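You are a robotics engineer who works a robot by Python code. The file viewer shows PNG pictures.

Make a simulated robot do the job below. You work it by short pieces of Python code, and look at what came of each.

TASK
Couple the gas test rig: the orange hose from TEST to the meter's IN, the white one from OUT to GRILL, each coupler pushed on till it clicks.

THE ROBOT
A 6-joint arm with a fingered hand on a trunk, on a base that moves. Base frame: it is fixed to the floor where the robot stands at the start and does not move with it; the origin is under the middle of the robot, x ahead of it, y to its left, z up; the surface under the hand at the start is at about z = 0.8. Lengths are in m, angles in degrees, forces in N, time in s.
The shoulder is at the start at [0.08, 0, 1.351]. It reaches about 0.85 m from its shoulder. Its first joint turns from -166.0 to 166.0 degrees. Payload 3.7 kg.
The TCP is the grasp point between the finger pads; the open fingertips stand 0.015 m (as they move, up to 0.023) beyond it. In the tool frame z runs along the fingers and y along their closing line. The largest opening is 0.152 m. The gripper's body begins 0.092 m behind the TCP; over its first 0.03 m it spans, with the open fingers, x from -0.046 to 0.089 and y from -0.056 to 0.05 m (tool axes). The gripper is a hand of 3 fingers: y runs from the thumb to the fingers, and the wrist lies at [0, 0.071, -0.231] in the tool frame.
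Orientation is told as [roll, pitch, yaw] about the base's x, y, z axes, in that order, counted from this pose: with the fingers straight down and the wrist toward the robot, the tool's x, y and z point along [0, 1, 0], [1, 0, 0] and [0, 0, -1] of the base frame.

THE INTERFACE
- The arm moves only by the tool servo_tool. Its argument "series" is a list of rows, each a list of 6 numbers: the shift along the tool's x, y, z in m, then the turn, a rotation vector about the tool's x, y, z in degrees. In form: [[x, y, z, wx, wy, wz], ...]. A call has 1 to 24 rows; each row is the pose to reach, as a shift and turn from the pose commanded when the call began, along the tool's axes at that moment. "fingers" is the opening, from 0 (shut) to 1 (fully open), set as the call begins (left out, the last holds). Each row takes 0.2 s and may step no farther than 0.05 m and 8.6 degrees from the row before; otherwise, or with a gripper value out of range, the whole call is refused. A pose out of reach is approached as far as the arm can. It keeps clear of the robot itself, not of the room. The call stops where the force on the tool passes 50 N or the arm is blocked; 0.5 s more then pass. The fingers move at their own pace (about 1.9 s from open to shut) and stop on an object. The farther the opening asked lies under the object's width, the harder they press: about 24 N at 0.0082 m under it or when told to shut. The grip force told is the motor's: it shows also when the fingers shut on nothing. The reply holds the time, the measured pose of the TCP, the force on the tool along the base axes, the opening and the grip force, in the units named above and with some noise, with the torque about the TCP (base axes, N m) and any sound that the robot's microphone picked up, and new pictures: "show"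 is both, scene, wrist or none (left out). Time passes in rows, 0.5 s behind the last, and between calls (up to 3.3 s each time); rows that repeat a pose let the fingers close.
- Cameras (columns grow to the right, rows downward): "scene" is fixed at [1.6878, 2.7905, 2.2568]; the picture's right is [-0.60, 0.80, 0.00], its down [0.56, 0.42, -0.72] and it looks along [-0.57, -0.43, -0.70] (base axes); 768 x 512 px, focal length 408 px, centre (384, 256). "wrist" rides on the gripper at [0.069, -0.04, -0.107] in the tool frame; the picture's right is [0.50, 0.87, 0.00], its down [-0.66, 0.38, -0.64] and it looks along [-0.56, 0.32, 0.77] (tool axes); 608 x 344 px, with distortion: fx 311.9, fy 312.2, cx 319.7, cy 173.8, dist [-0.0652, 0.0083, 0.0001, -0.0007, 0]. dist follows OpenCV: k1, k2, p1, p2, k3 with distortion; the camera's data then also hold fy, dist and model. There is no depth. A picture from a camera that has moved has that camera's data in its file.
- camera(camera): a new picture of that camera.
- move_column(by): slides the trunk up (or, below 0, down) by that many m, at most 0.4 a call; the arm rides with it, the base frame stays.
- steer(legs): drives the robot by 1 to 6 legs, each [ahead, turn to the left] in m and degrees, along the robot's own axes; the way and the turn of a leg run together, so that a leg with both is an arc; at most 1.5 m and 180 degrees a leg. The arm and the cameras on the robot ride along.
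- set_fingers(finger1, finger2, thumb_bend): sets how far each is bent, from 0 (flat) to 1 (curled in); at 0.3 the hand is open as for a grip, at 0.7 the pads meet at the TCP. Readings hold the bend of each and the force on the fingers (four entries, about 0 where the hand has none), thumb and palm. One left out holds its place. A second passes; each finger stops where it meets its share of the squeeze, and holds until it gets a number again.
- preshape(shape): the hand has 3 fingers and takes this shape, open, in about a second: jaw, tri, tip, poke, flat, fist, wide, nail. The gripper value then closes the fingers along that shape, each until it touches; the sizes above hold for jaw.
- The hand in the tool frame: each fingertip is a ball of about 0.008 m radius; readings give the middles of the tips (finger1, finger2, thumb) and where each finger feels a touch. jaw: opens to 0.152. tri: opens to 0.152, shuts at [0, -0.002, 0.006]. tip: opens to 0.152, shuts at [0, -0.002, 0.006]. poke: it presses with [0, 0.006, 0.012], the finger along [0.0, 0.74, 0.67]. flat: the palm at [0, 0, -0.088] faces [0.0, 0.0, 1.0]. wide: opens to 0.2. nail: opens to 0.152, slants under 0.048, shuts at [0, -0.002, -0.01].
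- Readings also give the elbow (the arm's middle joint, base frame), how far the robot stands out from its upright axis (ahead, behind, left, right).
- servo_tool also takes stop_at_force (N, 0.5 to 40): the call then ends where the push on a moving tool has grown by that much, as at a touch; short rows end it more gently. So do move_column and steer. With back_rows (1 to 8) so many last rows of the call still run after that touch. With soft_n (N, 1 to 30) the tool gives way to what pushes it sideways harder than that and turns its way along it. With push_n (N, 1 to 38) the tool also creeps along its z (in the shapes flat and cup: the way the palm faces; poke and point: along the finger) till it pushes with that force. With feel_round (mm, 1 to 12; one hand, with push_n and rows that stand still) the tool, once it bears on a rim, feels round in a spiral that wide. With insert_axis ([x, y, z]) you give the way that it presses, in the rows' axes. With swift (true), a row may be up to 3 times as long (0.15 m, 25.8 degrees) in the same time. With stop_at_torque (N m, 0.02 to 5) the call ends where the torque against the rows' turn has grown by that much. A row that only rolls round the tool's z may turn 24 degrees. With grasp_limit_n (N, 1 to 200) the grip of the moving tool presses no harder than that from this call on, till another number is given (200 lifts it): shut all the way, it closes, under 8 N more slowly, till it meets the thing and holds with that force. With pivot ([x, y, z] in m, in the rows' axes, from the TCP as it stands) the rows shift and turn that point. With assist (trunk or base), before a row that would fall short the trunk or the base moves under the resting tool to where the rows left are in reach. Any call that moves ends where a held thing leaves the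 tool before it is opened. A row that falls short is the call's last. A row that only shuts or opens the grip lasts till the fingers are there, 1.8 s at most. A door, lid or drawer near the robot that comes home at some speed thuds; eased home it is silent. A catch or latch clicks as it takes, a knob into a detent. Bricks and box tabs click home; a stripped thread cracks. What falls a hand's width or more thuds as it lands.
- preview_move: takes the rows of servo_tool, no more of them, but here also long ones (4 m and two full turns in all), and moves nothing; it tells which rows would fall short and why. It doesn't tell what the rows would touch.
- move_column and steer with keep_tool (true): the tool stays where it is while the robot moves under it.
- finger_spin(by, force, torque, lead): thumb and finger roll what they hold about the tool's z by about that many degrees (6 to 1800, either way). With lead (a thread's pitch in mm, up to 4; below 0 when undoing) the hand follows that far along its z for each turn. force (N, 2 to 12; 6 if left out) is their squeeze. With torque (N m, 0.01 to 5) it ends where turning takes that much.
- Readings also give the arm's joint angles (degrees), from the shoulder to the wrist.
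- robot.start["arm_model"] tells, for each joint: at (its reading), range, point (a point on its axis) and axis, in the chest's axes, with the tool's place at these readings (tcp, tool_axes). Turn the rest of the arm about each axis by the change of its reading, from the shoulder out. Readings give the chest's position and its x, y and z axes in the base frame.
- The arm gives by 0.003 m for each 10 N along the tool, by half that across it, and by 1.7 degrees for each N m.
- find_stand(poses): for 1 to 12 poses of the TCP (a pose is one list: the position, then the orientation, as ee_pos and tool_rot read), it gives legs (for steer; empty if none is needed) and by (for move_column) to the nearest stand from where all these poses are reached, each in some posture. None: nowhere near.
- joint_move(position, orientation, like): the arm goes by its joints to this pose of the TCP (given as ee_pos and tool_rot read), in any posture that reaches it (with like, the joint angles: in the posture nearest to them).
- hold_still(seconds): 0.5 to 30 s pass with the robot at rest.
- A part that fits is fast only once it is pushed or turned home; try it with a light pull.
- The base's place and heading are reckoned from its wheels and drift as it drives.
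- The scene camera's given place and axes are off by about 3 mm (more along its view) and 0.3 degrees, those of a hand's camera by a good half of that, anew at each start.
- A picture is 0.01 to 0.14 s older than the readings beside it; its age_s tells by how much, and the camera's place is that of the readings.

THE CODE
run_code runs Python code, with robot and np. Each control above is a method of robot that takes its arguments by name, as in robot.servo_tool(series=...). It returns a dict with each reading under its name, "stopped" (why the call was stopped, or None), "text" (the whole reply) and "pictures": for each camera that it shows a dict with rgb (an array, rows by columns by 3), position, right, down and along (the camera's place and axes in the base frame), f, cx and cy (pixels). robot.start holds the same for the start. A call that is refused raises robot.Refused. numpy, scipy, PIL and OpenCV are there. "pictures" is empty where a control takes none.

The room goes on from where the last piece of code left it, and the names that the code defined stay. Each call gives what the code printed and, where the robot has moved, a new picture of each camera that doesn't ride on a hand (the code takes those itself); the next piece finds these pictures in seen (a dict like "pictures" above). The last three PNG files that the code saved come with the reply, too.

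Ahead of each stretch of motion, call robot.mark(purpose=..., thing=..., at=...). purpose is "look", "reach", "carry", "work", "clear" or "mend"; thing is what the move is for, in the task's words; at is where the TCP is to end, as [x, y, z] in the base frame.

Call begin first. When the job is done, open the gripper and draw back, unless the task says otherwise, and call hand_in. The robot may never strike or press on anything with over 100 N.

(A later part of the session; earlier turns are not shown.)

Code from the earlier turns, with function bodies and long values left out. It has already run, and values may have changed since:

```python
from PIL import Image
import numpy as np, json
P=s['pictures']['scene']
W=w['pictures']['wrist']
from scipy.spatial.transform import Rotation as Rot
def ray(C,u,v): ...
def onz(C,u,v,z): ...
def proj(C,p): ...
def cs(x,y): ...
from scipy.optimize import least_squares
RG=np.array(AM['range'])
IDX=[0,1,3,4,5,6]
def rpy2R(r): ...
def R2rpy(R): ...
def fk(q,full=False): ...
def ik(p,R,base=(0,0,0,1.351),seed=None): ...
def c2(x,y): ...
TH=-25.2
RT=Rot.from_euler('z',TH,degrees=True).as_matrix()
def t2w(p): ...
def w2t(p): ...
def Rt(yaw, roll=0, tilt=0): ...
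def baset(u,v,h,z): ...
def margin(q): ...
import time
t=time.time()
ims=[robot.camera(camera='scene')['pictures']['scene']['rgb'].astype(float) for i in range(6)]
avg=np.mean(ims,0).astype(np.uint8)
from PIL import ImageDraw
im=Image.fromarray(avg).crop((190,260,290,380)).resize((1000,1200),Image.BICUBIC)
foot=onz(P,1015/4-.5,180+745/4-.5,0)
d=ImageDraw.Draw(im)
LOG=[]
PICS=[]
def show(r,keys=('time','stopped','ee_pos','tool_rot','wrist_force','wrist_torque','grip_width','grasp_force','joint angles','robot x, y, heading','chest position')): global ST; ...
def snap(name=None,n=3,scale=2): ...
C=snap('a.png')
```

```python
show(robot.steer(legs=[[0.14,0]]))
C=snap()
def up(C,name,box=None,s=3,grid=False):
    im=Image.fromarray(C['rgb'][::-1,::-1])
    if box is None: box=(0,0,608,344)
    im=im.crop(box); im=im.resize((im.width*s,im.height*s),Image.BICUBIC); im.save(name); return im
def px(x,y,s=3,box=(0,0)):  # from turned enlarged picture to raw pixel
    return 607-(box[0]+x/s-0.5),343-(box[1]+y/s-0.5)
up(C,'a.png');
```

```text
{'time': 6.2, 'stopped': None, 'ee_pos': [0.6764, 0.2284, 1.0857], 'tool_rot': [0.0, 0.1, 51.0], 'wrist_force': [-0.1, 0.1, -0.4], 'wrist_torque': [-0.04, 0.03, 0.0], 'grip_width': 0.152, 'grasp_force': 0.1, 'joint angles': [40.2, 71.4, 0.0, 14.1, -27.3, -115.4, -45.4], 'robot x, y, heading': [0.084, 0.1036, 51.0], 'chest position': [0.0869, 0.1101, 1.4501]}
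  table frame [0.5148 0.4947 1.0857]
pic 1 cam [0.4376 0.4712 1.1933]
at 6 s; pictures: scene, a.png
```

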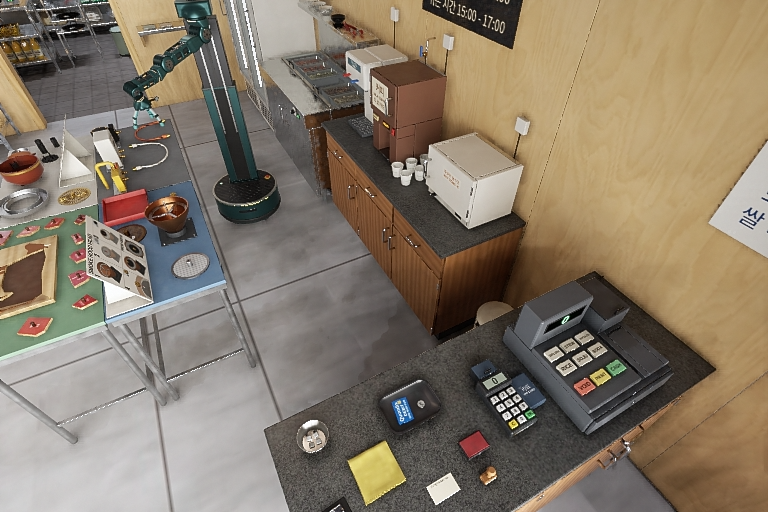

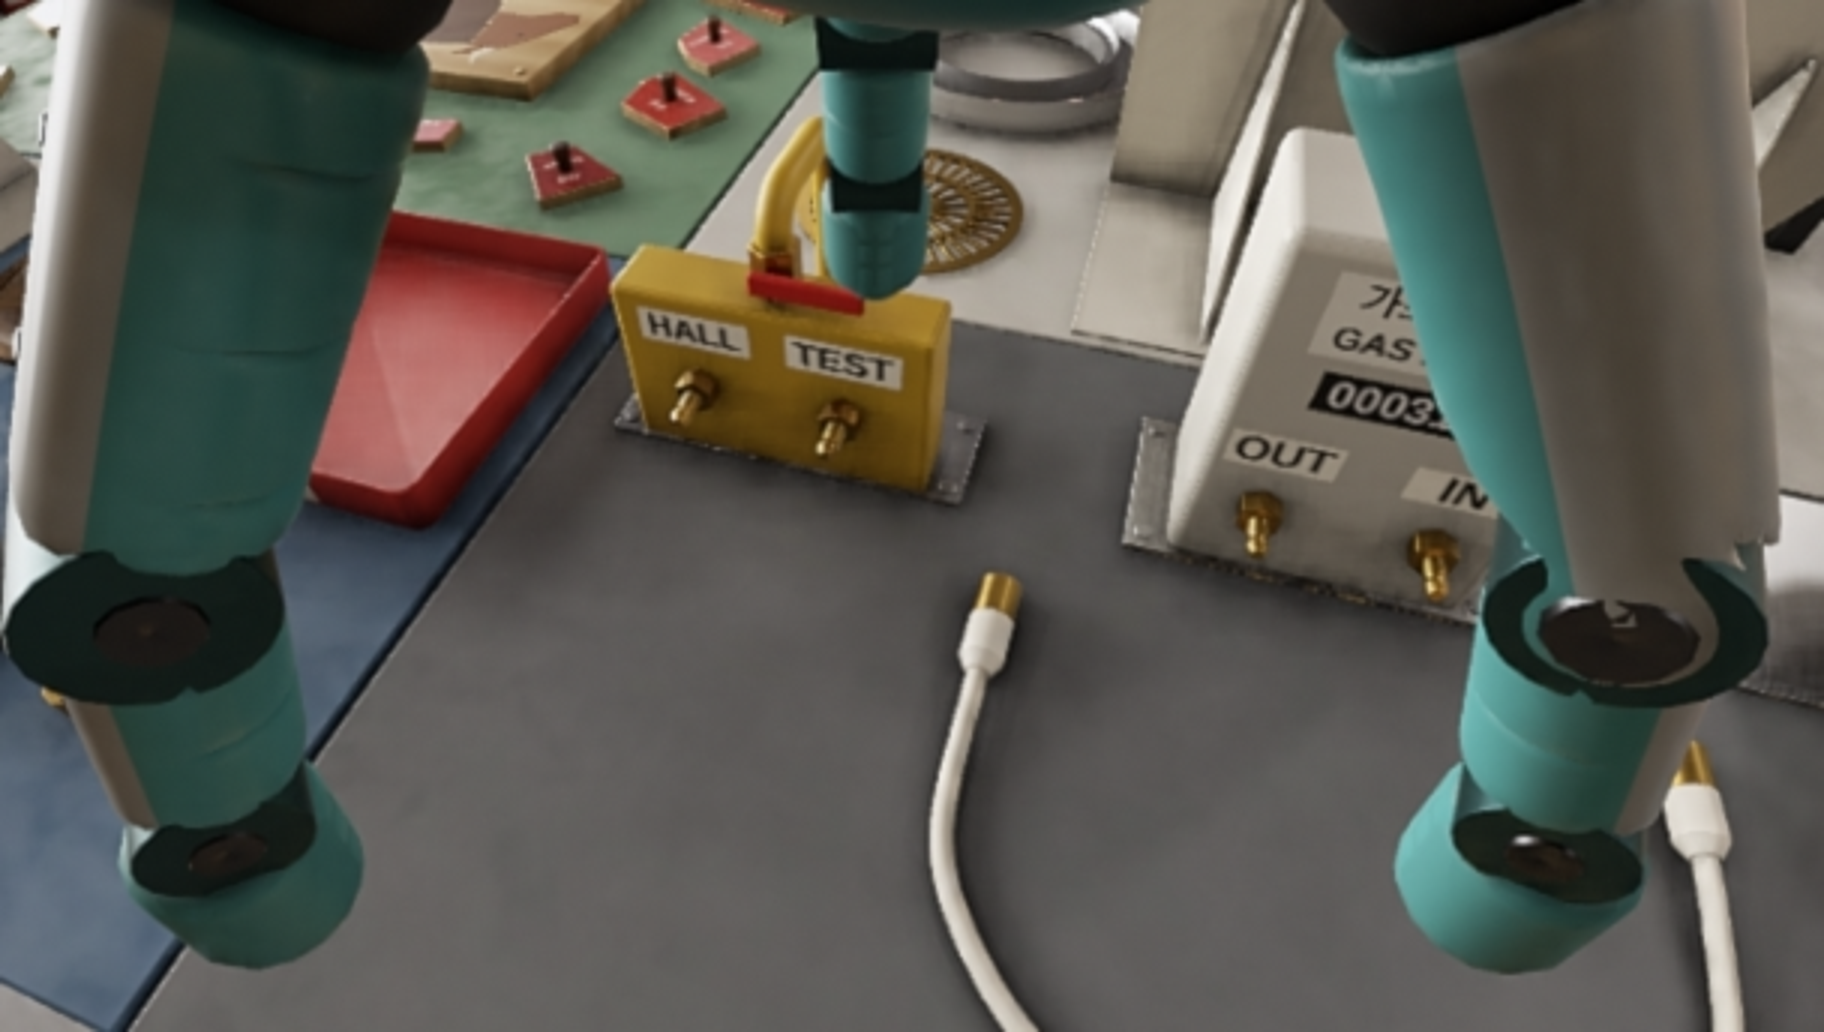

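```python
def tri(obs):
    A=np.zeros((3,3)); b=np.zeros(3)
    for C,uv in obs:
        o,d=ray(C,*uv); M=np.eye(3)-np.outer(d,d); A+=M; b+=M@o
    p=np.linalg.solve(A,b)
    return p,[np.round(proj(C,p)-np.array(uv),1).tolist() for C,uv in obs]
pairs=dict(hall=((482,335),(677,419)),test=((610,364),(822,450)),out=((980,441),(1255,549)),inn=((1140,477),(1438,592)),
 testbase=((631,332),(843,416)),outbase=((992,406),(1262,508)),inbase=((1147,439),(1436,548)),
 plateY=((748,417),(960,503)),plateM=((892,448),(1123,543)),plateYl=((449,351),(614,425)),w2rear=((732,553),(978,675)),w1rear=((1378,714),(1705,856)),w2mid=((754,507),(993,618)),w1mid=((1377,660),(1696,792)),
 metertop=((995,58),(1290,131)),ytop=((720,222),(951,301)),lever=((628,232),(862,313)))
for n,(a,b) in pairs.items():
    p,e=tri([(PICS[0],px(*a)),(PICS[1],px(*b))]); print(n,w2t(p),e)
for z in (0.82,0.83,0.84):
    print(z,[w2t(onz(PICS[0],*px(*a),z)) for a in ((0,885),(325,1030))], w2t(onz(PICS[1],*px(122,1030),z)))
b0=(680,400,860,620)
up(PICS[1],'a.png',(300,180,360,240),16); up(PICS[0],'b.png',(430,190,490,250),16); up(PICS[1],'c.png',(400,150,500,210),12);
```

```text
hall [0.7373 0.6569 0.8602] [[0.1, -0.3], [-0.2, 0.3]]
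test [0.7451 0.5826 0.8504] [[-0.0, 0.0], [0.0, -0.1]]
out [0.7337 0.3721 0.8599] [[0.1, -0.3], [-0.2, 0.3]]
inn [0.729  0.2932 0.8629] [[0.1, -0.2], [-0.1, 0.2]]
testbase [0.7633 0.5767 0.8595] [[0.1, -0.2], [-0.1, 0.2]]
outbase [0.7553 0.3707 0.8645] [[0.1, -0.3], [-0.1, 0.3]]
inbase [0.7531 0.2927 0.865 ] [[0.1, -0.4], [-0.2, 0.4]]
plateY [0.7661 0.5126 0.8085] [[-0.0, 0.0], [-0.0, -0.0]]
plateM [0.7635 0.4245 0.8093] [[0.2, -0.4], [-0.2, 0.4]]
plateYl [0.7699 0.72   0.8075] [[0.1, -0.3], [-0.1, 0.3]]
w2rear [0.6613 0.481  0.8179] [[0.5, -0.9], [-0.5, 1.0]]
w1rear [0.6565 0.1694 0.8195] [[0.2, -0.6], [-0.3, 0.6]]
w2mid [0.6926 0.4806 0.8191] [[0.3, -0.7], [-0.3, 0.7]]
w1mid [0.6826 0.1705 0.8246] [[0.1, -0.3], [-0.1, 0.2]]
metertop [0.8484 0.401  0.9979] [[0.0, -0.2], [-0.1, 0.2]]
ytop [0.8043 0.5333 0.9115] [[0.2, -0.6], [-0.2, 0.6]]
lever [0.7691 0.5683 0.9222] [[0.1, -0.2], [-0.1, 0.2]]
0.82 [array([0.4146, 0.7094, 0.82  ]), array([0.4132, 0.5444, 0.82  ])] [0.4196 0.7524 0.82  ]
0.83 [array([0.4144, 0.6994, 0.83  ]), array([0.413 , 0.5388, 0.83  ])] [0.4201 0.7449 0.83  ]
0.84 [array([0.4142, 0.6894, 0.84  ]), array([0.4128, 0.5333, 0.84  ])] [0.4206 0.7374 0.84  ]
at 6 s; pictures: a.png, b.png, c.png
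```

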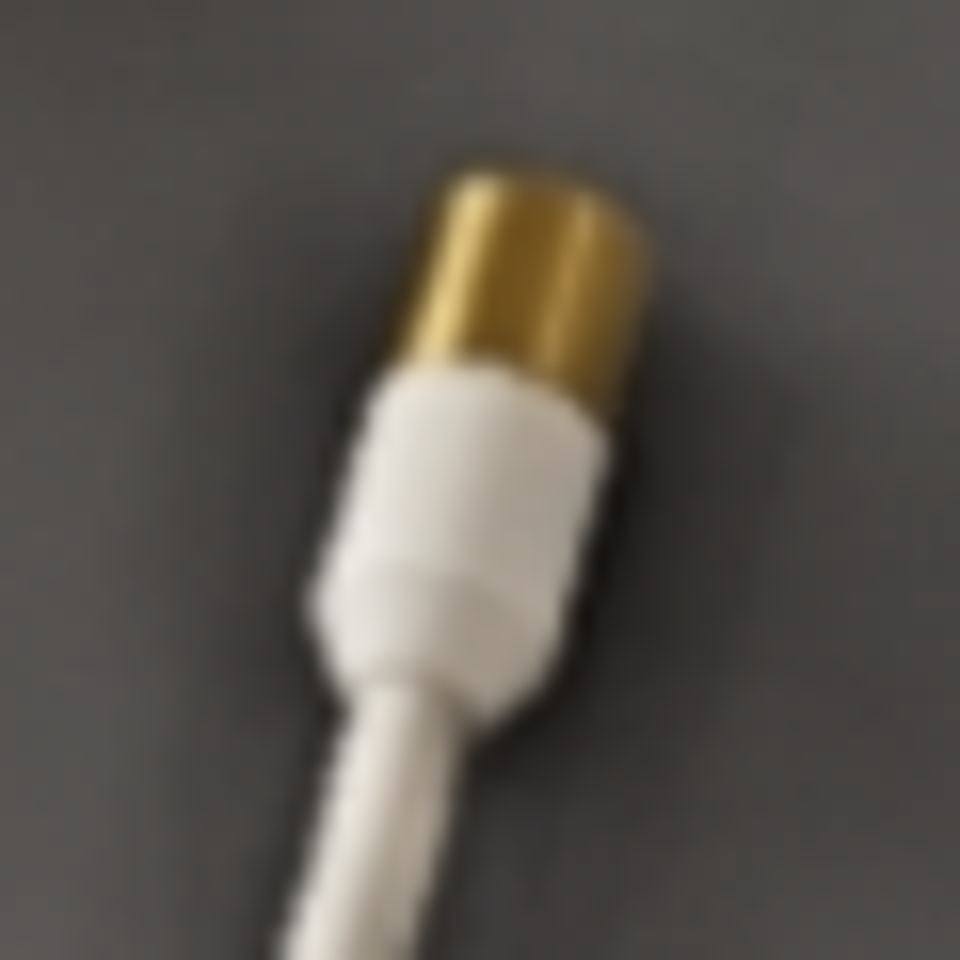

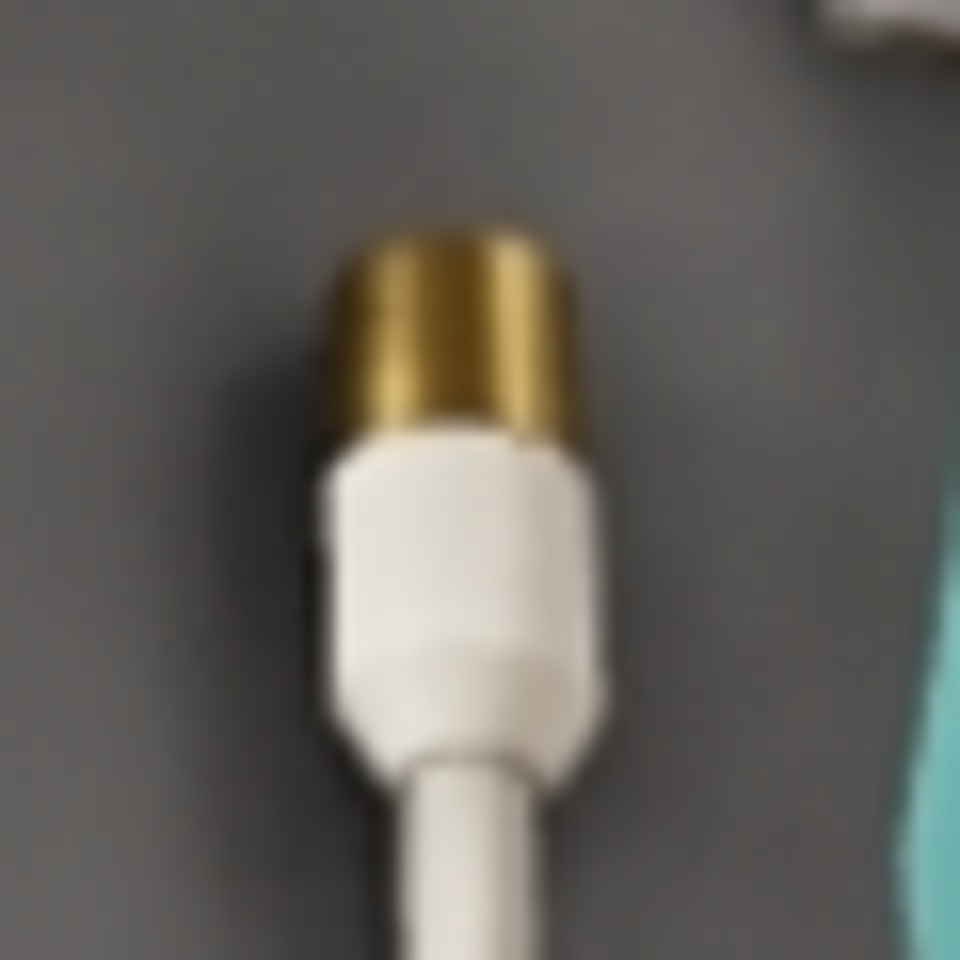

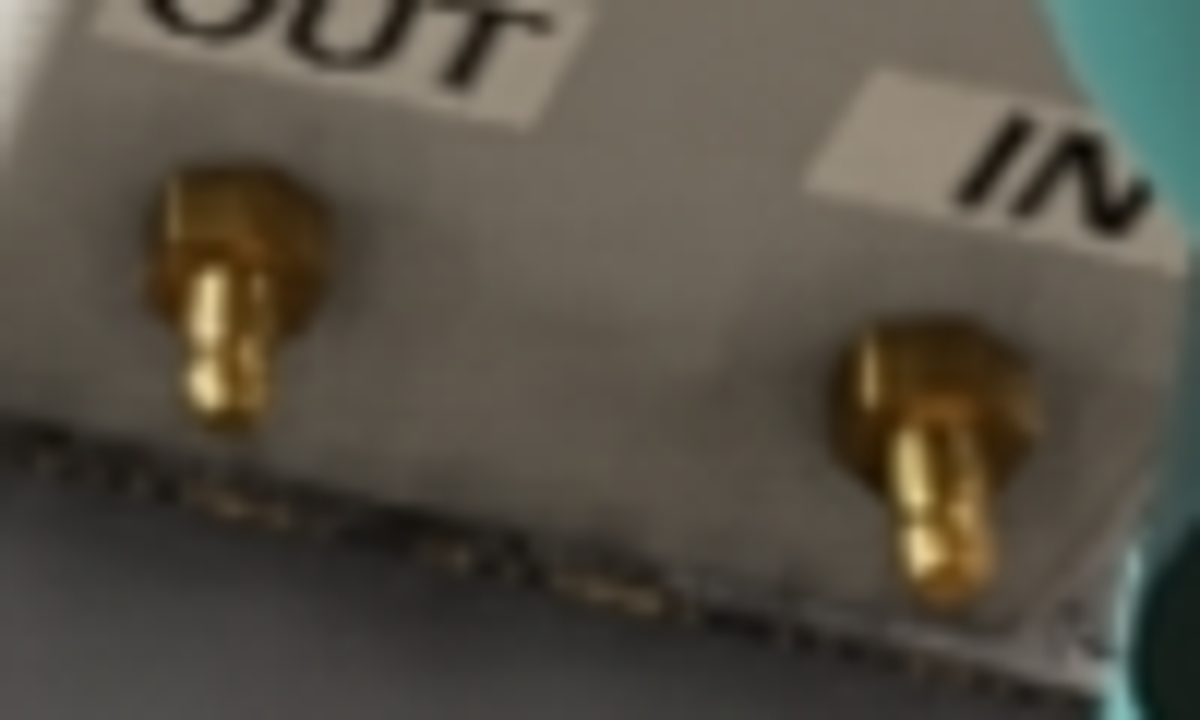

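```python
def toolcam(C):
    R=rpy2R(C['st']['tool_rot']); p=np.array(C['st']['ee_pos'])
    return R.T@(C['position']-p),R.T@C['right'],R.T@C['down'],R.T@C['along']
for C in PICS: print(toolcam(C))
CT=dict(PICS[0]); CT['position'],CT['right'],CT['down'],CT['along']=[np.mean([toolcam(C)[i] for C in PICS],0) for i in range(4)]
for n,uv in dict(pip=(1617,635),dip=(1540,858)).items():
    o,d=ray(CT,*px(*uv))
    print(n,[ (o+d*(x-o[0])/d[0]).round(4) for x in (0.007,0.009,0.011)])
print([ (607.5-proj(CT,t)[0])*3 for t in robot.start['fingertips']],[ (343.5-proj(CT,t)[1])*3 for t in robot.start['fingertips']])
def Rgrip(head,alpha=180,tilt=22,roll=0,pitch=0):
    # coupler tip heading 'head' (table frame); alpha: tip direction in the tool xy-plane
    a=np.radians(head); c=t2w([np.cos(a),np.sin(a),0]); zz=np.array([0,0,-1.]); s=np.cross(zz,c)
    Fw=np.c_[c,s,zz]
    al=np.radians(alpha); ct=np.array([np.cos(al),np.sin(al),0]); Ft=np.c_[ct,np.cross([0,0,1],ct),[0,0,1]]
    return Fw@Rot.from_euler('y',pitch,degrees=True).as_matrix()@Rot.from_euler('x',roll,degrees=True).as_matrix()@Rot.from_euler('y',tilt,degrees=True).as_matrix()@Ft.T
print(RT.T@Rgrip(0),RT.T@Rt(90,0,22))
def curbase():
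    x,y,h=ST['robot x, y, heading']; c=ST['chest position']; return (c[0],c[1],h,c[2])
def ikm(p,R,b):
    best=None
    for sd in ([0,40,0,50,40,-95,90],[0,40,0,50,-40,-95,-90],[0,40,0,50,0,-95,0]):
        sd=list(sd); v=np.array(p)[:2]-np.array(b[:2]); sd[0]=-(np.degrees(np.arctan2(v[1],v[0]))-b[2])
        q,e=ik(p,R,b,sd)
        if best is None or e<best[1]: best=(q,e)
        if e<0.5: break
    return best
b=curbase(); print(b,w2t([b[0],b[1],0]))
for al in (180,120):
  for tilt in (10,16,22):
    for sz in (1.40,1.45,1.48):
        q,e=ikm(t2w([0.47,0.11,0.825]),Rgrip(180,al,tilt),b[:3]+(sz,)); print(al,tilt,sz,q.round(),round(e,1))
```

```text
(array([ 0.0684, -0.0397, -0.1061]), array([ 0.5018,  0.865 , -0.0017]), array([-0.6625,  0.3831, -0.6438]), array([-0.5562,  0.3241,  0.7652]))
(array([ 0.0693, -0.0414, -0.1075]), array([ 0.5006,  0.8657, -0.0017]), array([-0.6633,  0.3823, -0.6433]), array([-0.5562,  0.3231,  0.7656]))
pip [array([ 0.007 , -0.0725, -0.0469]), array([ 0.009 , -0.0715, -0.0488]), array([ 0.011 , -0.0704, -0.0507])]
dip [array([ 0.007 , -0.0842, -0.0138]), array([ 0.009 , -0.0828, -0.0168]), array([ 0.011 , -0.0814, -0.0198])]
[np.float64(263.85701824780244), np.float64(860.5861566413467), np.float64(1453.0675046025574)] [np.float64(865.2712548778989), np.float64(253.48110184887366), np.float64(867.6789918874954)]
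[[-0.9272  0.      0.3746]
 [ 0.      1.      0.    ]
 [-0.3746  0.     -0.9272]] [[-0.9272 -0.      0.3746]
 [-0.      1.      0.    ]
 [-0.3746  0.     -0.9272]]
(0.0869, 0.1101, 51.0, 1.4501) [0.0318 0.1366 0.    ]
180 10 1.4 [ 97.  43.   0.  28.  34. -95.  68.] 0.0
180 10 1.45 [ 97.  45.   0.  13.  34. -81.  60.] 17.2
180 10 1.48 [ 97.  42.   0.  13.  34. -76.  58.] 30.8
180 16 1.4 [ 96.  49.   0.  13.  32. -90.  68.] 10.7
180 16 1.45 [ 96.  45.   0.  13.  32. -82.  64.] 30.6
180 16 1.48 [ 96.  43.   0.  13.  33. -78.  62.] 43.8
180 22 1.4 [ 95.  50.   0.  13.  31. -91.  71.] 25.0
180 22 1.45 [ 95.  46.   0.  13.  31. -84.  68.] 44.5
180 22 1.48 [ 95.  43.   0.  13.  31. -79.  65.] 57.4
120 10 1.4 [ 96.  22.   0.  68.  27. -74. 128.] 0.0
120 10 1.45 [ 96.  25.   0.  52.  30. -62. 122.] 0.0
120 10 1.48 [ 96.  29.   0.  37.  33. -53. 115.] 0.0
120 16 1.4 [ 94.  27.   0.  60.  25. -75. 131.] 0.0
120 16 1.45 [ 94.  32.   0.  40.  27. -62. 124.] 0.0
120 16 1.48 [ 94.  41.   0.  13.  34. -46. 112.] 2.6
120 22 1.4 [ 93.  33.   0.  49.  23. -75. 132.] 0.0
120 22 1.45 [ 93.  45.   0.  13.  28. -53. 121.] 1.9
120 22 1.48 [ 93.  42.   0.  13.  30. -48. 118.] 15.8
at 6 s; pictures: none, as the robot has not moved
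```

```python
for sz in (1.28,1.31,1.34,1.37):
    for du in (0,0.025,0.05):
        q,e=ikm(t2w([0.47-du,0.11,0.825]),Rgrip(180,180,22),b[:3]+(sz,)); print(sz,du,q.round(),round(e,1))
for al in (180,120):
 for sz in (1.28,1.34,1.40):
  print('alpha',al,'shoulder z',sz)
  for su in (0.10,0.14,0.20):
    row=[]
    for dv in (-0.2,-0.1,0,0.1,0.2,0.3):
        s=''; sd=[0,40,0,50,-40,-95,-90 if al==180 else -30]
        for uu in (0.725,0.63):
            q,e=ik(t2w([uu,0,0.86]),Rgrip(0,al,22),baset(su-0.08,dv,0,sz),sd); sd=q
            s+='x' if e<0.5 else '.'
        row.append(s)
    print(su,row)
```

```text
1.28 0 [  95.   51.    0.   34.   35. -115.   86.] 7.3
1.28 0.025 [  96.   52.    0.   29.   34. -115.   85.] 23.5
1.28 0.05 [  97.   63.    0.    2.   31. -106.   75.] 37.9
1.31 0 [  95.   50.    0.   31.   33. -111.   83.] 0.0
1.31 0.025 [  96.   45.    0.   39.   34. -115.   85.] 9.3
1.31 0.05 [  97.   45.    0.   36.   34. -115.   85.] 25.4
1.34 0 [  95.   55.    0.   13.   31. -100.   75.] 4.6
1.34 0.025 [  96.   43.    0.   38.   33. -112.   82.] 0.0
1.34 0.05 [  97.   38.    0.   46.   34. -115.   84.] 8.0
1.37 0 [ 95.  52.   0.  13.  31. -96.  73.] 14.4
1.37 0.025 [ 96.  51.   0.  13.  31. -98.  73.] 1.6
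1.37 0.05 [  97.   38.    0.   41.   32. -111.   80.] 0.0
alpha 180 shoulder z 1.28
0.1 ['..', 'xx', 'xx', 'xx', 'xx', '..']
0.14 ['xx', 'xx', 'xx', 'xx', 'xx', 'xx']
0.2 ['x.', 'xx', 'xx', 'xx', 'xx', 'xx']
alpha 180 shoulder z 1.34
0.1 ['..', '..', 'xx', 'xx', '..', '..']
0.14 ['..', 'xx', 'xx', 'xx', 'xx', '..']
0.2 ['xx', 'xx', 'xx', 'xx', 'xx', 'xx']
alpha 180 shoulder z 1.4
0.1 ['..', '..', '..', '..', '..', '..']
0.14 ['..', '..', 'xx', 'xx', '..', '..']
0.2 ['..', 'xx', 'xx', 'xx', 'xx', 'xx']
alpha 120 shoulder z 1.28
0.1 ['..', '..', '..', '..', '..', '..']
0.14 ['..', 'x.', 'x.', 'x.', 'x.', '..']
0.2 ['..', '..', '..', '..', 'x.', 'xx']
alpha 120 shoulder z 1.34
0.1 ['.x', '..', '..', '..', '..', '..']
0.14 ['..', '..', 'x.', '..', '..', '..']
0.2 ['x.', 'x.', 'x.', 'x.', 'xx', '..']
alpha 120 shoulder z 1.4
0.1 ['..', '..', '..', '..', '..', '..']
0.14 ['..', '..', '..', '..', '..', '..']
0.2 ['..', 'x.', 'xx', 'xx', 'xx', '..']
at 6 s; pictures: none, as the robot has not moved
```

```python
print('roll>0 moves fingertips toward', RT.T@Rgrip(180,180,0,10)[:,2], 'thumb dir',-RT.T@Rgrip(180,180,0,0)[:,1])
for tilt in (14,18,22):
  for roll in (-8,0,8):
    out=[]
    for sz in (1.28,1.31,1.34,1.37):
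        q,e=ik(t2w([0.47,0.11,0.825]),Rgrip(180,180,tilt,roll),b[:3]+(sz,),[95,45,0,40,33,-105,80]); out.append(f'{sz}: q4 {q[3]:.0f} q6 {q[5]:.0f} e {e:.0f}')
    print(tilt,roll,out)
for sz in (1.36,1.40,1.44):
  for dv in (-0.05,0.05):
   for roll in (-12,0,12):
    out=[]
    for uu,zz in ((0.725,.86),(0.66,.86),(0.62,0.92)):
        q,e=ik(t2w([uu,0,zz]),Rgrip(0,120,20,roll),baset(0.12,dv,0,sz),[0,40,0,50,-20,-95,-30]); out.append(f'q4 {q[3]:.0f} q6 {q[5]:.0f} e {e:.0f}')
    print(sz,dv,roll,out)
```

```text
roll>0 moves fingertips toward [-0.     -0.1736 -0.9848] thumb dir [0. 1. 0.]
14 -8 ['1.28: q4 36 q6 -115 e 17', '1.31: q4 43 q6 -115 e 1', '1.34: q4 31 q6 -108 e 0', '1.37: q4 13 q6 -97 e 6']
14 0 ['1.28: q4 47 q6 -115 e 21', '1.31: q4 53 q6 -115 e 3', '1.34: q4 45 q6 -110 e 0', '1.37: q4 31 q6 -101 e 0']
14 8 ['1.28: q4 57 q6 -115 e 21', '1.31: q4 60 q6 -115 e 2', '1.34: q4 53 q6 -110 e 0', '1.37: q4 43 q6 -102 e 0']
18 -8 ['1.28: q4 30 q6 -115 e 10', '1.31: q4 31 q6 -113 e 0', '1.34: q4 13 q6 -102 e 5', '1.37: q4 13 q6 -98 e 15']
18 0 ['1.28: q4 39 q6 -115 e 15', '1.31: q4 45 q6 -115 e 0', '1.34: q4 32 q6 -107 e 0', '1.37: q4 13 q6 -95 e 5']
18 8 ['1.28: q4 48 q6 -115 e 16', '1.31: q4 53 q6 -115 e 0', '1.34: q4 43 q6 -108 e 0', '1.37: q4 28 q6 -98 e 0']
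22 -8 ['1.28: q4 26 q6 -115 e 1', '1.31: q4 13 q6 -107 e 5', '1.34: q4 13 q6 -103 e 14', '1.37: q4 13 q6 -99 e 24']
22 0 ['1.28: q4 34 q6 -115 e 7', '1.31: q4 31 q6 -111 e 0', '1.34: q4 13 q6 -100 e 5', '1.37: q4 13 q6 -96 e 14']
22 8 ['1.28: q4 41 q6 -115 e 10', '1.31: q4 42 q6 -113 e 0', '1.34: q4 28 q6 -103 e 0', '1.37: q4 13 q6 -92 e 7']
1.36 -0.05 -12 ['q4 42 q6 -109 e 0', 'q4 68 q6 -115 e 23', 'q4 99 q6 -115 e 72']
1.36 -0.05 0 ['q4 52 q6 -110 e 0', 'q4 76 q6 -115 e 21', 'q4 103 q6 -115 e 69']
1.36 -0.05 12 ['q4 55 q6 -110 e 0', 'q4 78 q6 -115 e 17', 'q4 104 q6 -115 e 65']
1.36 0.05 -12 ['q4 51 q6 -108 e 0', 'q4 76 q6 -115 e 8', 'q4 102 q6 -115 e 51']
1.36 0.05 0 ['q4 55 q6 -108 e 0', 'q4 79 q6 -115 e 9', 'q4 104 q6 -115 e 55']
1.36 0.05 12 ['q4 54 q6 -107 e 0', 'q4 78 q6 -115 e 9', 'q4 102 q6 -115 e 58']
1.4 -0.05 -12 ['q4 13 q6 -91 e 1', 'q4 61 q6 -114 e 0', 'q4 89 q6 -115 e 51']
1.4 -0.05 0 ['q4 38 q6 -99 e 0', 'q4 69 q6 -113 e 0', 'q4 94 q6 -115 e 47']
1.4 -0.05 12 ['q4 43 q6 -99 e 0', 'q4 71 q6 -112 e 0', 'q4 96 q6 -115 e 42']
1.4 0.05 -12 ['q4 37 q6 -97 e 0', 'q4 68 q6 -110 e 0', 'q4 93 q6 -115 e 31']
1.4 0.05 0 ['q4 43 q6 -98 e 0', 'q4 71 q6 -110 e 0', 'q4 95 q6 -115 e 33']
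1.4 0.05 12 ['q4 41 q6 -97 e 0', 'q4 70 q6 -110 e 0', 'q4 94 q6 -115 e 35']
1.44 -0.05 -12 ['q4 13 q6 -84 e 17', 'q4 48 q6 -104 e 0', 'q4 78 q6 -115 e 26']
1.44 -0.05 0 ['q4 13 q6 -82 e 6', 'q4 58 q6 -104 e 0', 'q4 85 q6 -115 e 22']
1.44 -0.05 12 ['q4 13 q6 -79 e 1', 'q4 61 q6 -103 e 0', 'q4 87 q6 -115 e 17']
1.44 0.05 -12 ['q4 13 q6 -81 e 7', 'q4 57 q6 -102 e 0', 'q4 84 q6 -115 e 8']
1.44 0.05 0 ['q4 13 q6 -79 e 2', 'q4 61 q6 -101 e 0', 'q4 87 q6 -115 e 9']
1.44 0.05 12 ['q4 13 q6 -77 e 3', 'q4 60 q6 -100 e 0', 'q4 86 q6 -115 e 9']
at 6 s; pictures: none, as the robot has not moved
```

```python
NOMP=np.array([0.069,-0.04,-0.107]); 
NR=np.array([0.5,0.8660,0]); NA=np.array([-0.5567,0.3214,0.766]); ND=np.cross(NA,NR)
def pose_now(n=6):
    Cs=[robot.camera(camera='wrist')['pictures']['wrist'] for i in range(n)]
    return Cs
Cs=pose_now(4); print([C['position'] for C in Cs],[C['along'] for C in Cs])
def cur(): return np.array(ST['ee_pos']),rpy2R(ST['tool_rot'])
def rows_from(poses,start=None):
    p0,Rr=start or cur()
    return [np.r_[Rr.T@(p-p0),np.degrees(Rot.from_matrix(Rr.T@R).as_rotvec())].round(5).tolist() for p,R in poses]
def steps(poses,start=None):
    a=[start or cur()]+list(poses)
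    return (max(np.linalg.norm(a[i+1][0]-a[i][0]) for i in range(len(a)-1)), max(np.degrees(Rot.from_matrix(a[i][1].T@a[i+1][1]).magnitude()) for i in range(len(a)-1)))
def ease(n,r=0.2):
    v=np.minimum(1,np.minimum((np.arange(n)+.7)/(r*n),(n-np.arange(n)-.3)/(r*n))); return np.cumsum(v)/v.sum()
def fkw(q,b):
    a,B=fk(q); Rz=Rot.from_euler('z',b[2],degrees=True).as_matrix(); return Rz@a+[b[0],b[1],b[3]],Rz@B
def jpath(p,R,n,bias=None,r=0.2):
    b=curbase(); qa=np.array(ST['joint angles']); qb,e=ikm(p,R,b); print('goal q',qb.round(),'err',round(e,1))
    pa,Ra=cur(); da=pa-fkw(qa,b)[0]; db=p-fkw(qb,b)[0]
    out=[]
    for s in ease(n,r):
        q=qa+(qb-qa)*s+(0 if bias is None else np.array(bias)*np.sin(np.pi*s)); a,B=fkw(q,b); out.append((a+da*(1-s)+db*s,B))
    out[-1]=(np.array(p),R); return out
def line(p,R,n,start=None,r=0.3):
    p0,Ra=start or cur(); rv=Rot.from_matrix(Ra.T@R).as_rotvec()
    return [(p0+(np.array(p)-p0)*s,Ra@Rot.from_rotvec(rv*s).as_matrix()) for s in ease(n,r)]
path=jpath(t2w([0.48,0.115,0.945]),Rgrip(180,180,6),24,bias=[0,0,0,0,0,4,0],r=0.12)
print(steps(path)); print(np.array([w2t(p) for p,R in path])[::3])
print(robot.preview_move(series=rows_from(path))['text'])
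```

```text
[array([0.5966, 0.24  , 1.1933]), array([0.5966, 0.24  , 1.1933]), array([0.5966, 0.24  , 1.1933]), array([0.5966, 0.24  , 1.1933])] [array([ 0.6347, -0.1   , -0.7662]), array([ 0.6347, -0.1   , -0.7662]), array([ 0.6347, -0.1   , -0.7662]), array([ 0.6347, -0.1   , -0.7662])]
goal q [  97.   34.    0.   61.   38. -111.   81.] err 0.0
(np.float64(0.02435923253456145), np.float64(8.23420974725702))
[[0.5189 0.4917 1.0829]
 [0.5591 0.4548 1.057 ]
 [0.5954 0.3979 1.0314]
 [0.6134 0.331  1.009 ]
 [0.6096 0.2619 0.9883]
 [0.5846 0.1997 0.9694]
 [0.5435 0.1513 0.9543]
 [0.4945 0.1207 0.9459]]
every row is in reach
fingertips at the last pose, as now bent (base frame): [[0.529, -0.171, 0.933], [0.397, -0.109, 0.948], [0.517, -0.026, 0.941]]
at 6 s; pictures: scene
```

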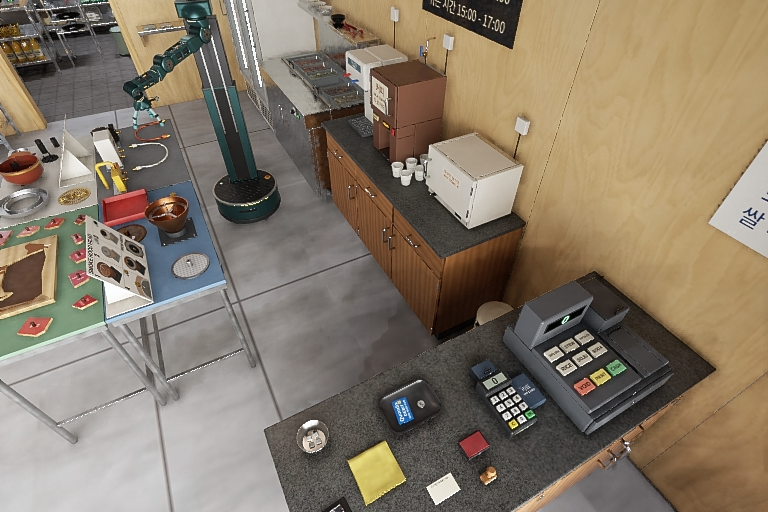

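```python
def go(path,**kw):
    global CMD
    r=robot.servo_tool(series=rows_from(path,kw.pop('start',None)),**kw); show(r); CMD=path[-1]; return r
go(path)
C=snap(n=1); up(C,'a.png');
```

```text
{'time': 11.3, 'stopped': None, 'ee_pos': [0.4802, -0.1032, 0.9462], 'tool_rot': [-6.0, 0.0, -115.1], 'wrist_force': [0.1, 0.8, -0.1], 'wrist_torque': [0.03, 0.02, 0.0], 'grip_width': 0.152, 'grasp_force': 0.2, 'joint angles': [97.0, 33.9, 0.0, 61.2, 38.1, -111.7, 80.6], 'robot x, y, heading': [0.084, 0.1036, 51.0], 'chest position': [0.0871, 0.1075, 1.4508]}
  table frame [0.4784 0.1111 0.9462]
pic 2 cam [0.5593 0.1507 1.0442]
at 11 s; pictures: scene, a.png
```

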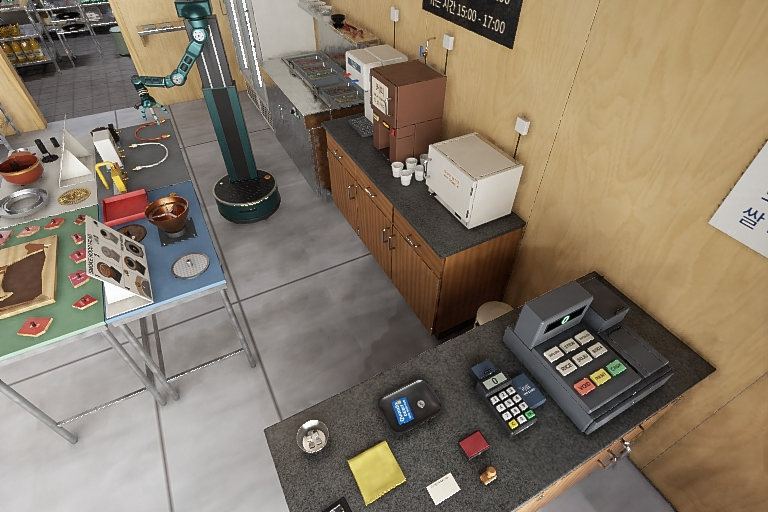

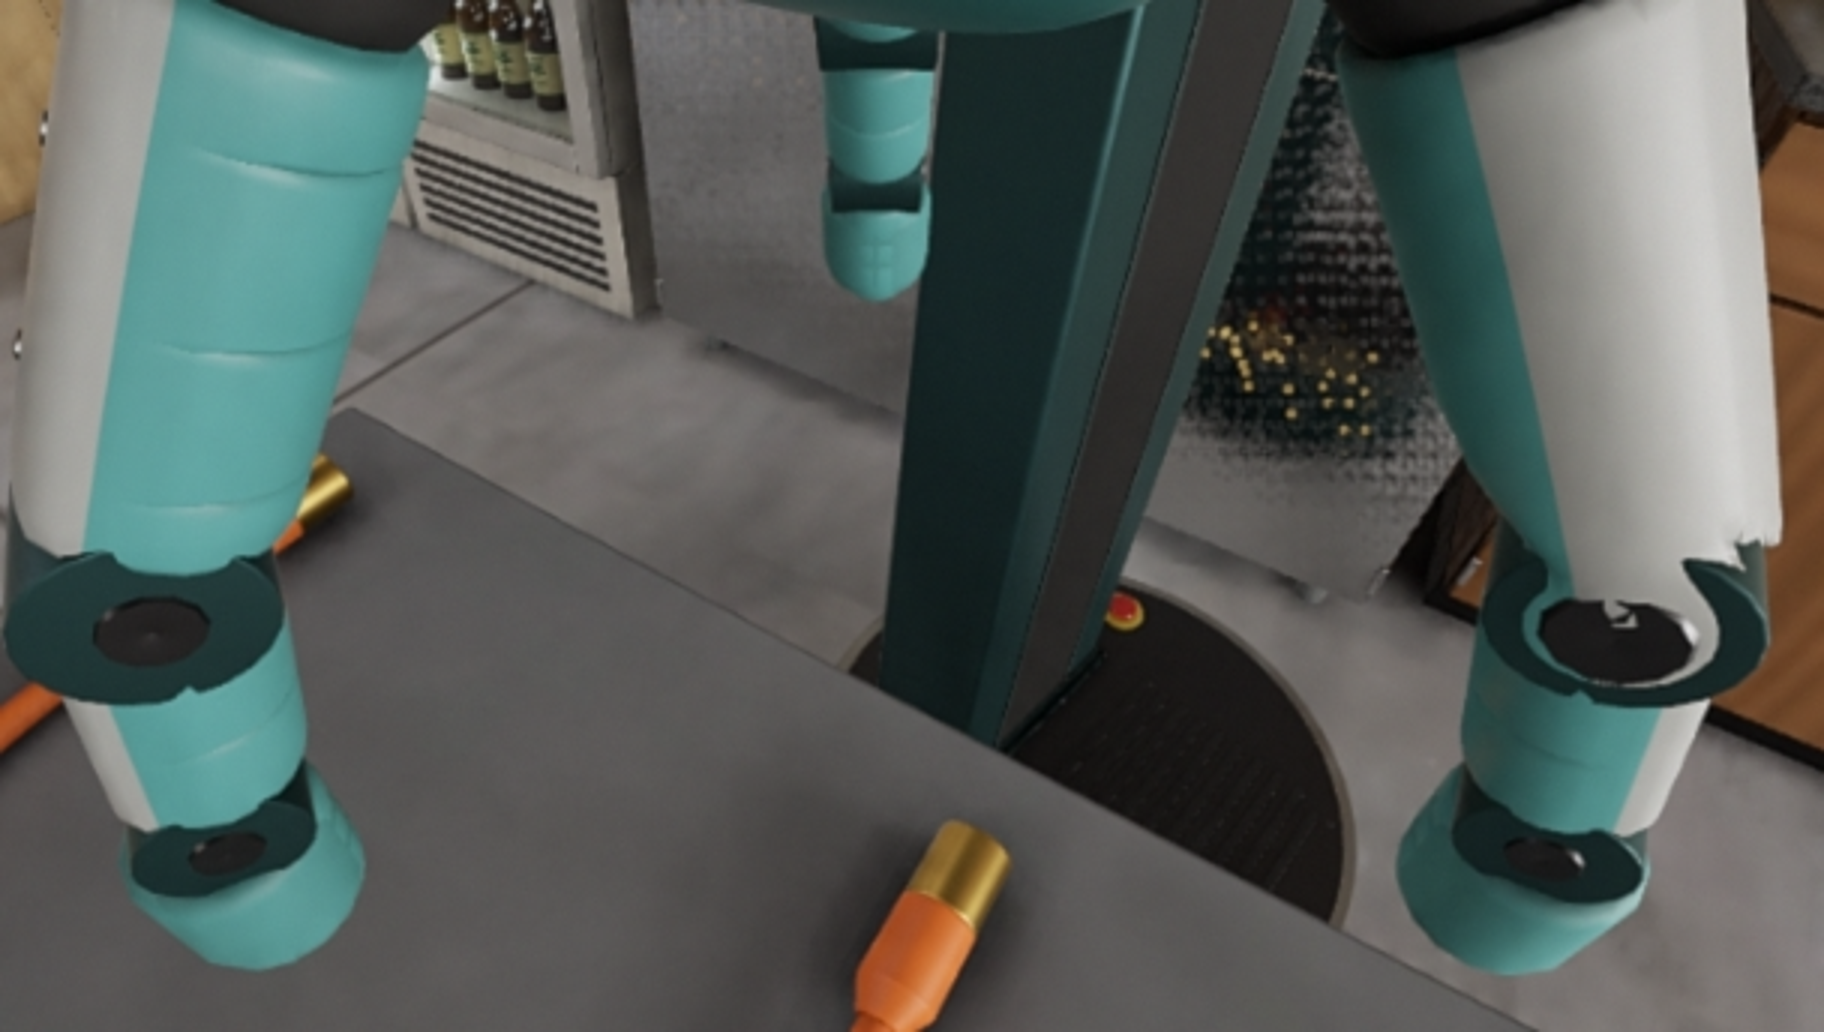

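```python
up(PICS[2],'a.png',(265,264,355,344),12);
for z in (0.80,0.805,0.81):
    print(z,[w2t(onz(PICS[2],*px(*a),z)) for a in ((352,408),(840,670),(1480,1000))], w2t(onz(W,880/2,470/2,z)), w2t(onz(W,550/2,0,z)))
```

```text
0.8 [array([ 0.4025, -0.166 ,  0.8   ]), array([0.4058, 0.0684, 0.8   ]), array([0.4082, 0.2626, 0.8   ])] [ 0.9185 -0.1663  0.8   ] [ 0.5386 -0.1669  0.8   ]
0.805 [array([ 0.4058, -0.1595,  0.805 ]), array([0.409 , 0.0701, 0.805 ]), array([0.4113, 0.2603, 0.805 ])] [ 0.9116 -0.1652  0.805 ] [ 0.5383 -0.1658  0.805 ]
0.81 [array([ 0.409 , -0.1531,  0.81  ]), array([0.4121, 0.0717, 0.81  ]), array([0.4144, 0.258 , 0.81  ])] [ 0.9047 -0.1642  0.81  ] [ 0.5379 -0.1648  0.81  ]
at 11 s; pictures: a.png
```

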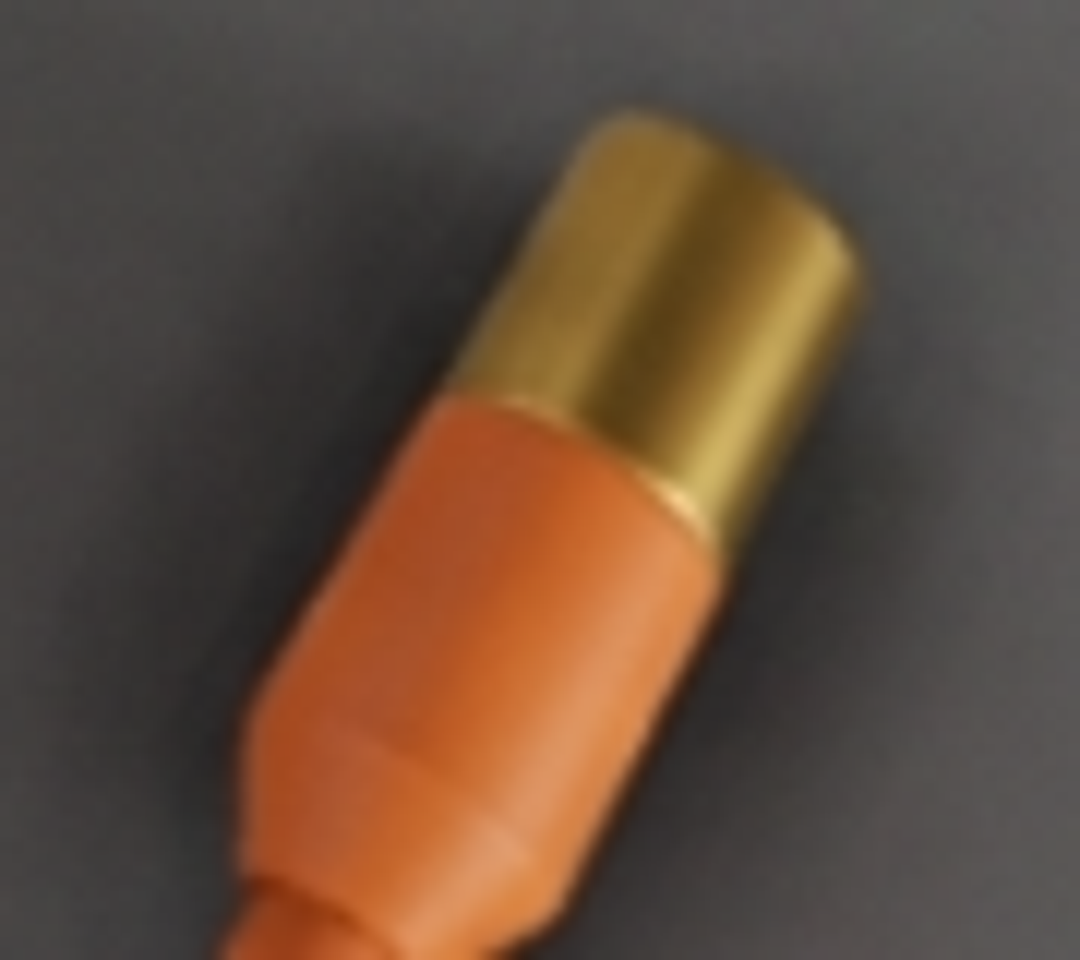

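```python
def axis_dir(head,pitch=0):
    a,b_=np.radians(head),np.radians(pitch); return t2w([np.cos(a)*np.cos(b_),np.sin(a)*np.cos(b_),np.sin(b_)])
def circ(c,d,r,n=180):
    e1=np.cross(d,[0.01,0,1.]); e1/=np.linalg.norm(e1); e2=np.cross(d,e1); t=np.linspace(0,2*np.pi,n)
    return c+r*(np.outer(np.cos(t),e1)+np.outer(np.sin(t),e2))
def projn(C,Pn):
    q=np.array(Pn)-C['position']; z=q@C['along']; x=q@C['right']/z; y=q@C['down']/z
    if 'dist' in C:
        k1,k2,p1,p2,k3=C['dist']; r2=x*x+y*y; k=1+k1*r2+k2*r2*r2
        x,y=x*k+2*p1*x*y+p2*(r2+2*x*x), y*k+p1*(r2+2*y*y)+2*p2*x*y
    return np.c_[C['cx']+C['f']*x, C['cy']+C.get('fy',C['f'])*y]
def dcirc(C,uv,c,d,r):
    Q=projn(C,circ(c,d,r,120)); A=Q[:-1]; B=Q[1:]-A; w=np.array(uv)-A
    t=np.clip((w*B).sum(1)/(B*B).sum(1),0,1); D=w-B*t[:,None]; i=np.argmin((D*D).sum(1))
    return np.hypot(*D[i])*np.sign(B[i,0]*w[i,1]-B[i,1]*w[i,0])
def dsil(C,uv,c,d,r):
    o,v=ray(C,*uv); n=np.cross(v,d); n/=np.linalg.norm(n)
    return (abs((c-o)@n)-r)*C['f']/np.linalg.norm(c-o)
def overlay(C,circs,name,box,s,segs=()):
    im=up(C,name,box,s); d=ImageDraw.Draw(im)
    for c,dd,r in circs:
        for u,v in projn(C,circ(c,dd,r,48)):
            x,y=(607.5-u-box[0])*s,(343.5-v-box[1])*s; d.ellipse((x-1.5,y-1.5,x+1.5,y+1.5),fill=(0,255,255))
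    for a,b_ in segs:
        Q=projn(C,[a,b_]); d.line([((607.5-u-box[0])*s,(343.5-v-box[1])*s) for u,v in Q],fill=(255,0,255))
    im.save(name)
ZT=0.802
bx=(265,264); f=lambda L:[px(x,y,12,bx) for x,y in L]
ob=dict(mouth=f([(640,108),(700,128),(770,175),(835,232),(866,280)]),junc=f([(460,396),(530,408),(600,448),(670,508),(715,560)]),cone=f([(330,725),(400,752),(470,805),(525,860)]),
  silb=f([(570,165),(510,265),(460,360),(850,335),(800,430),(745,540)]),silo=f([(420,425),(340,555),(265,685),(705,625),(640,745),(575,875)]),rear=f([(260,878),(320,895),(390,945)]))
def res(x):
    u,v,h,rb,ro,L1,L2,L3=x; d=axis_dir(h); m=t2w([u,v,ZT+ro]); C=PICS[2]
    return ([dcirc(C,p,m,d,rb) for p in ob['mouth']]+[dcirc(C,p,m-L1*d,d,ro) for p in ob['junc']]+[dcirc(C,p,m-L2*d,d,ro) for p in ob['cone']]+
      [dcirc(C,p,m-L3*d,d,0.0058) for p in ob['rear']]+[dsil(C,p,m,d,rb) for p in ob['silb']]+[dsil(C,p,m,d,ro) for p in ob['silo']])
r=least_squares(res,[0.445,0.115,180,0.011,0.011,0.022,0.045,0.056],x_scale=[.001,.001,1,.001,.001,.001,.001,.001]); print(r.x,r.fun.round(1))
u,v,h,rb,ro,L1,L2,L3=r.x; d=axis_dir(h); m=t2w([u,v,ZT+ro])
overlay(PICS[2],[(m,d,rb),(m-L1*d,d,ro),(m-L2*d,d,ro),(m-L3*d,d,.0058)],'a.png',(265,264,355,344),12)
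```

```text
[  0.4434   0.1316 179.4602   0.0103   0.0104   0.0218   0.0436   0.0511] [-0.8 -0.2  0.5  0.4 -0.  -0.1 -0.3  0.1  0.4 -0.1  0.2 -0.3 -0.   0.1
  0.3 -0.1 -0.1 -0.1  0.  -0.3  0.1 -0.   0.  -0.2  0.1  0.1  0.2 -0.1
 -0. ]
at 11 s; pictures: a.png
```

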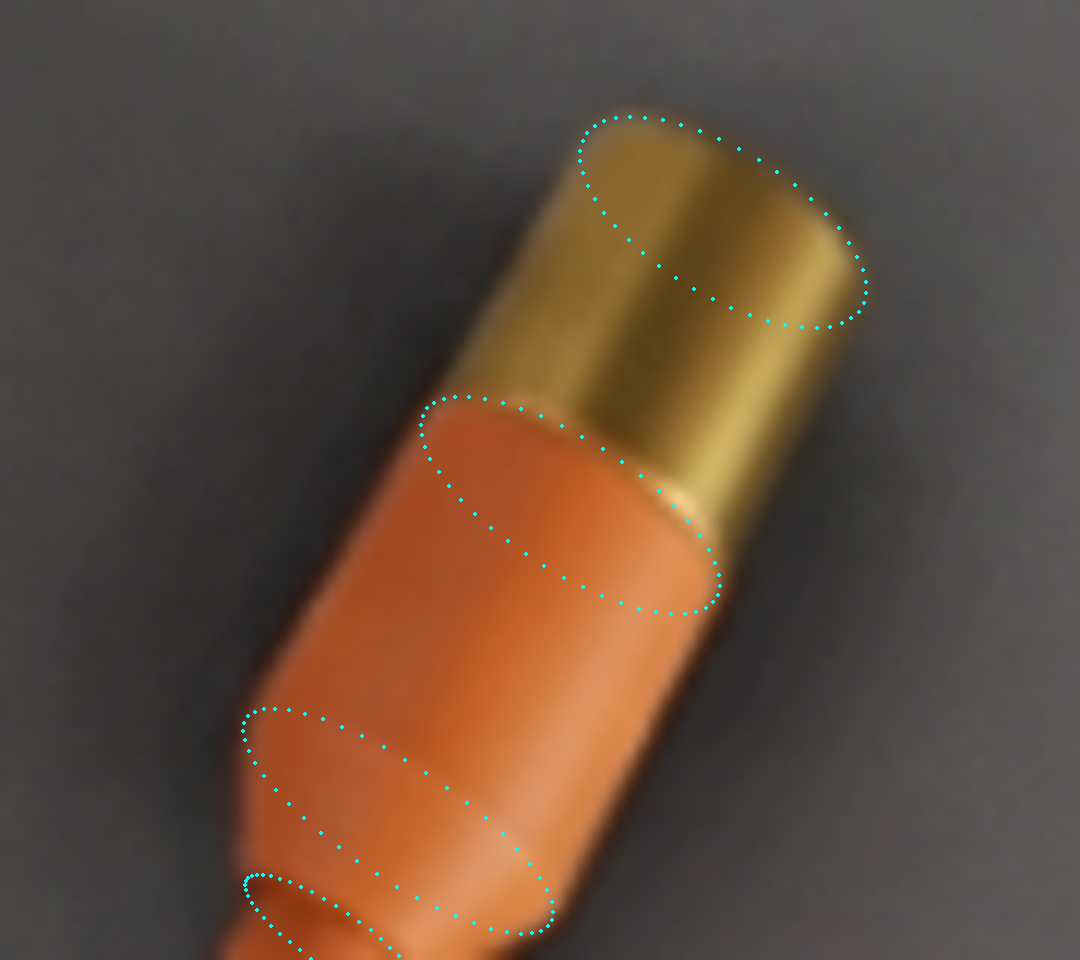

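```python
OR2=dict(m=m,d=d)
KF=('bend','fingertips','finger forces')
def showf(): print({k:ST.get(k) for k in ST if k in KF or 'touch' in k})
robot.mark(purpose='reach',thing='orange hose coupler',at=(m-0.032*d).tolist())
show(robot.set_fingers(finger1=0.682,finger2=0.682,thumb_bend=0.505)); showf()
C=snap(n=1); up(C,'a.png');
```

```text
{'time': 12.6, 'stopped': None, 'ee_pos': [0.4805, -0.1033, 0.9461], 'tool_rot': [-6.0, 0.0, -115.1], 'wrist_force': [0.8, 0.4, 0.1], 'wrist_torque': [0.0, 0.03, 0.03], 'grip_width': 0.0608, 'grasp_force': 0.1, 'joint angles': [97.0, 34.0, 0.0, 61.1, 38.1, -111.7, 80.5], 'robot x, y, heading': [0.084, 0.1036, 51.0], 'chest position': [0.0872, 0.1074, 1.4508]}
  table frame [0.4788 0.1111 0.9461]
{'bend': [0.59, 0.59, 0.5], 'finger forces': [0.1, 0.0, 0.0, 0.0, 0.0, 0.0], 'fingertips': [[0.0233, 0.0142, 0.0088], [-0.0233, 0.0145, 0.0085], [0.0, -0.0595, 0.0084]]}
pic 3 cam [0.5595 0.1509 1.044 ]
at 13 s; pictures: scene, a.png
```

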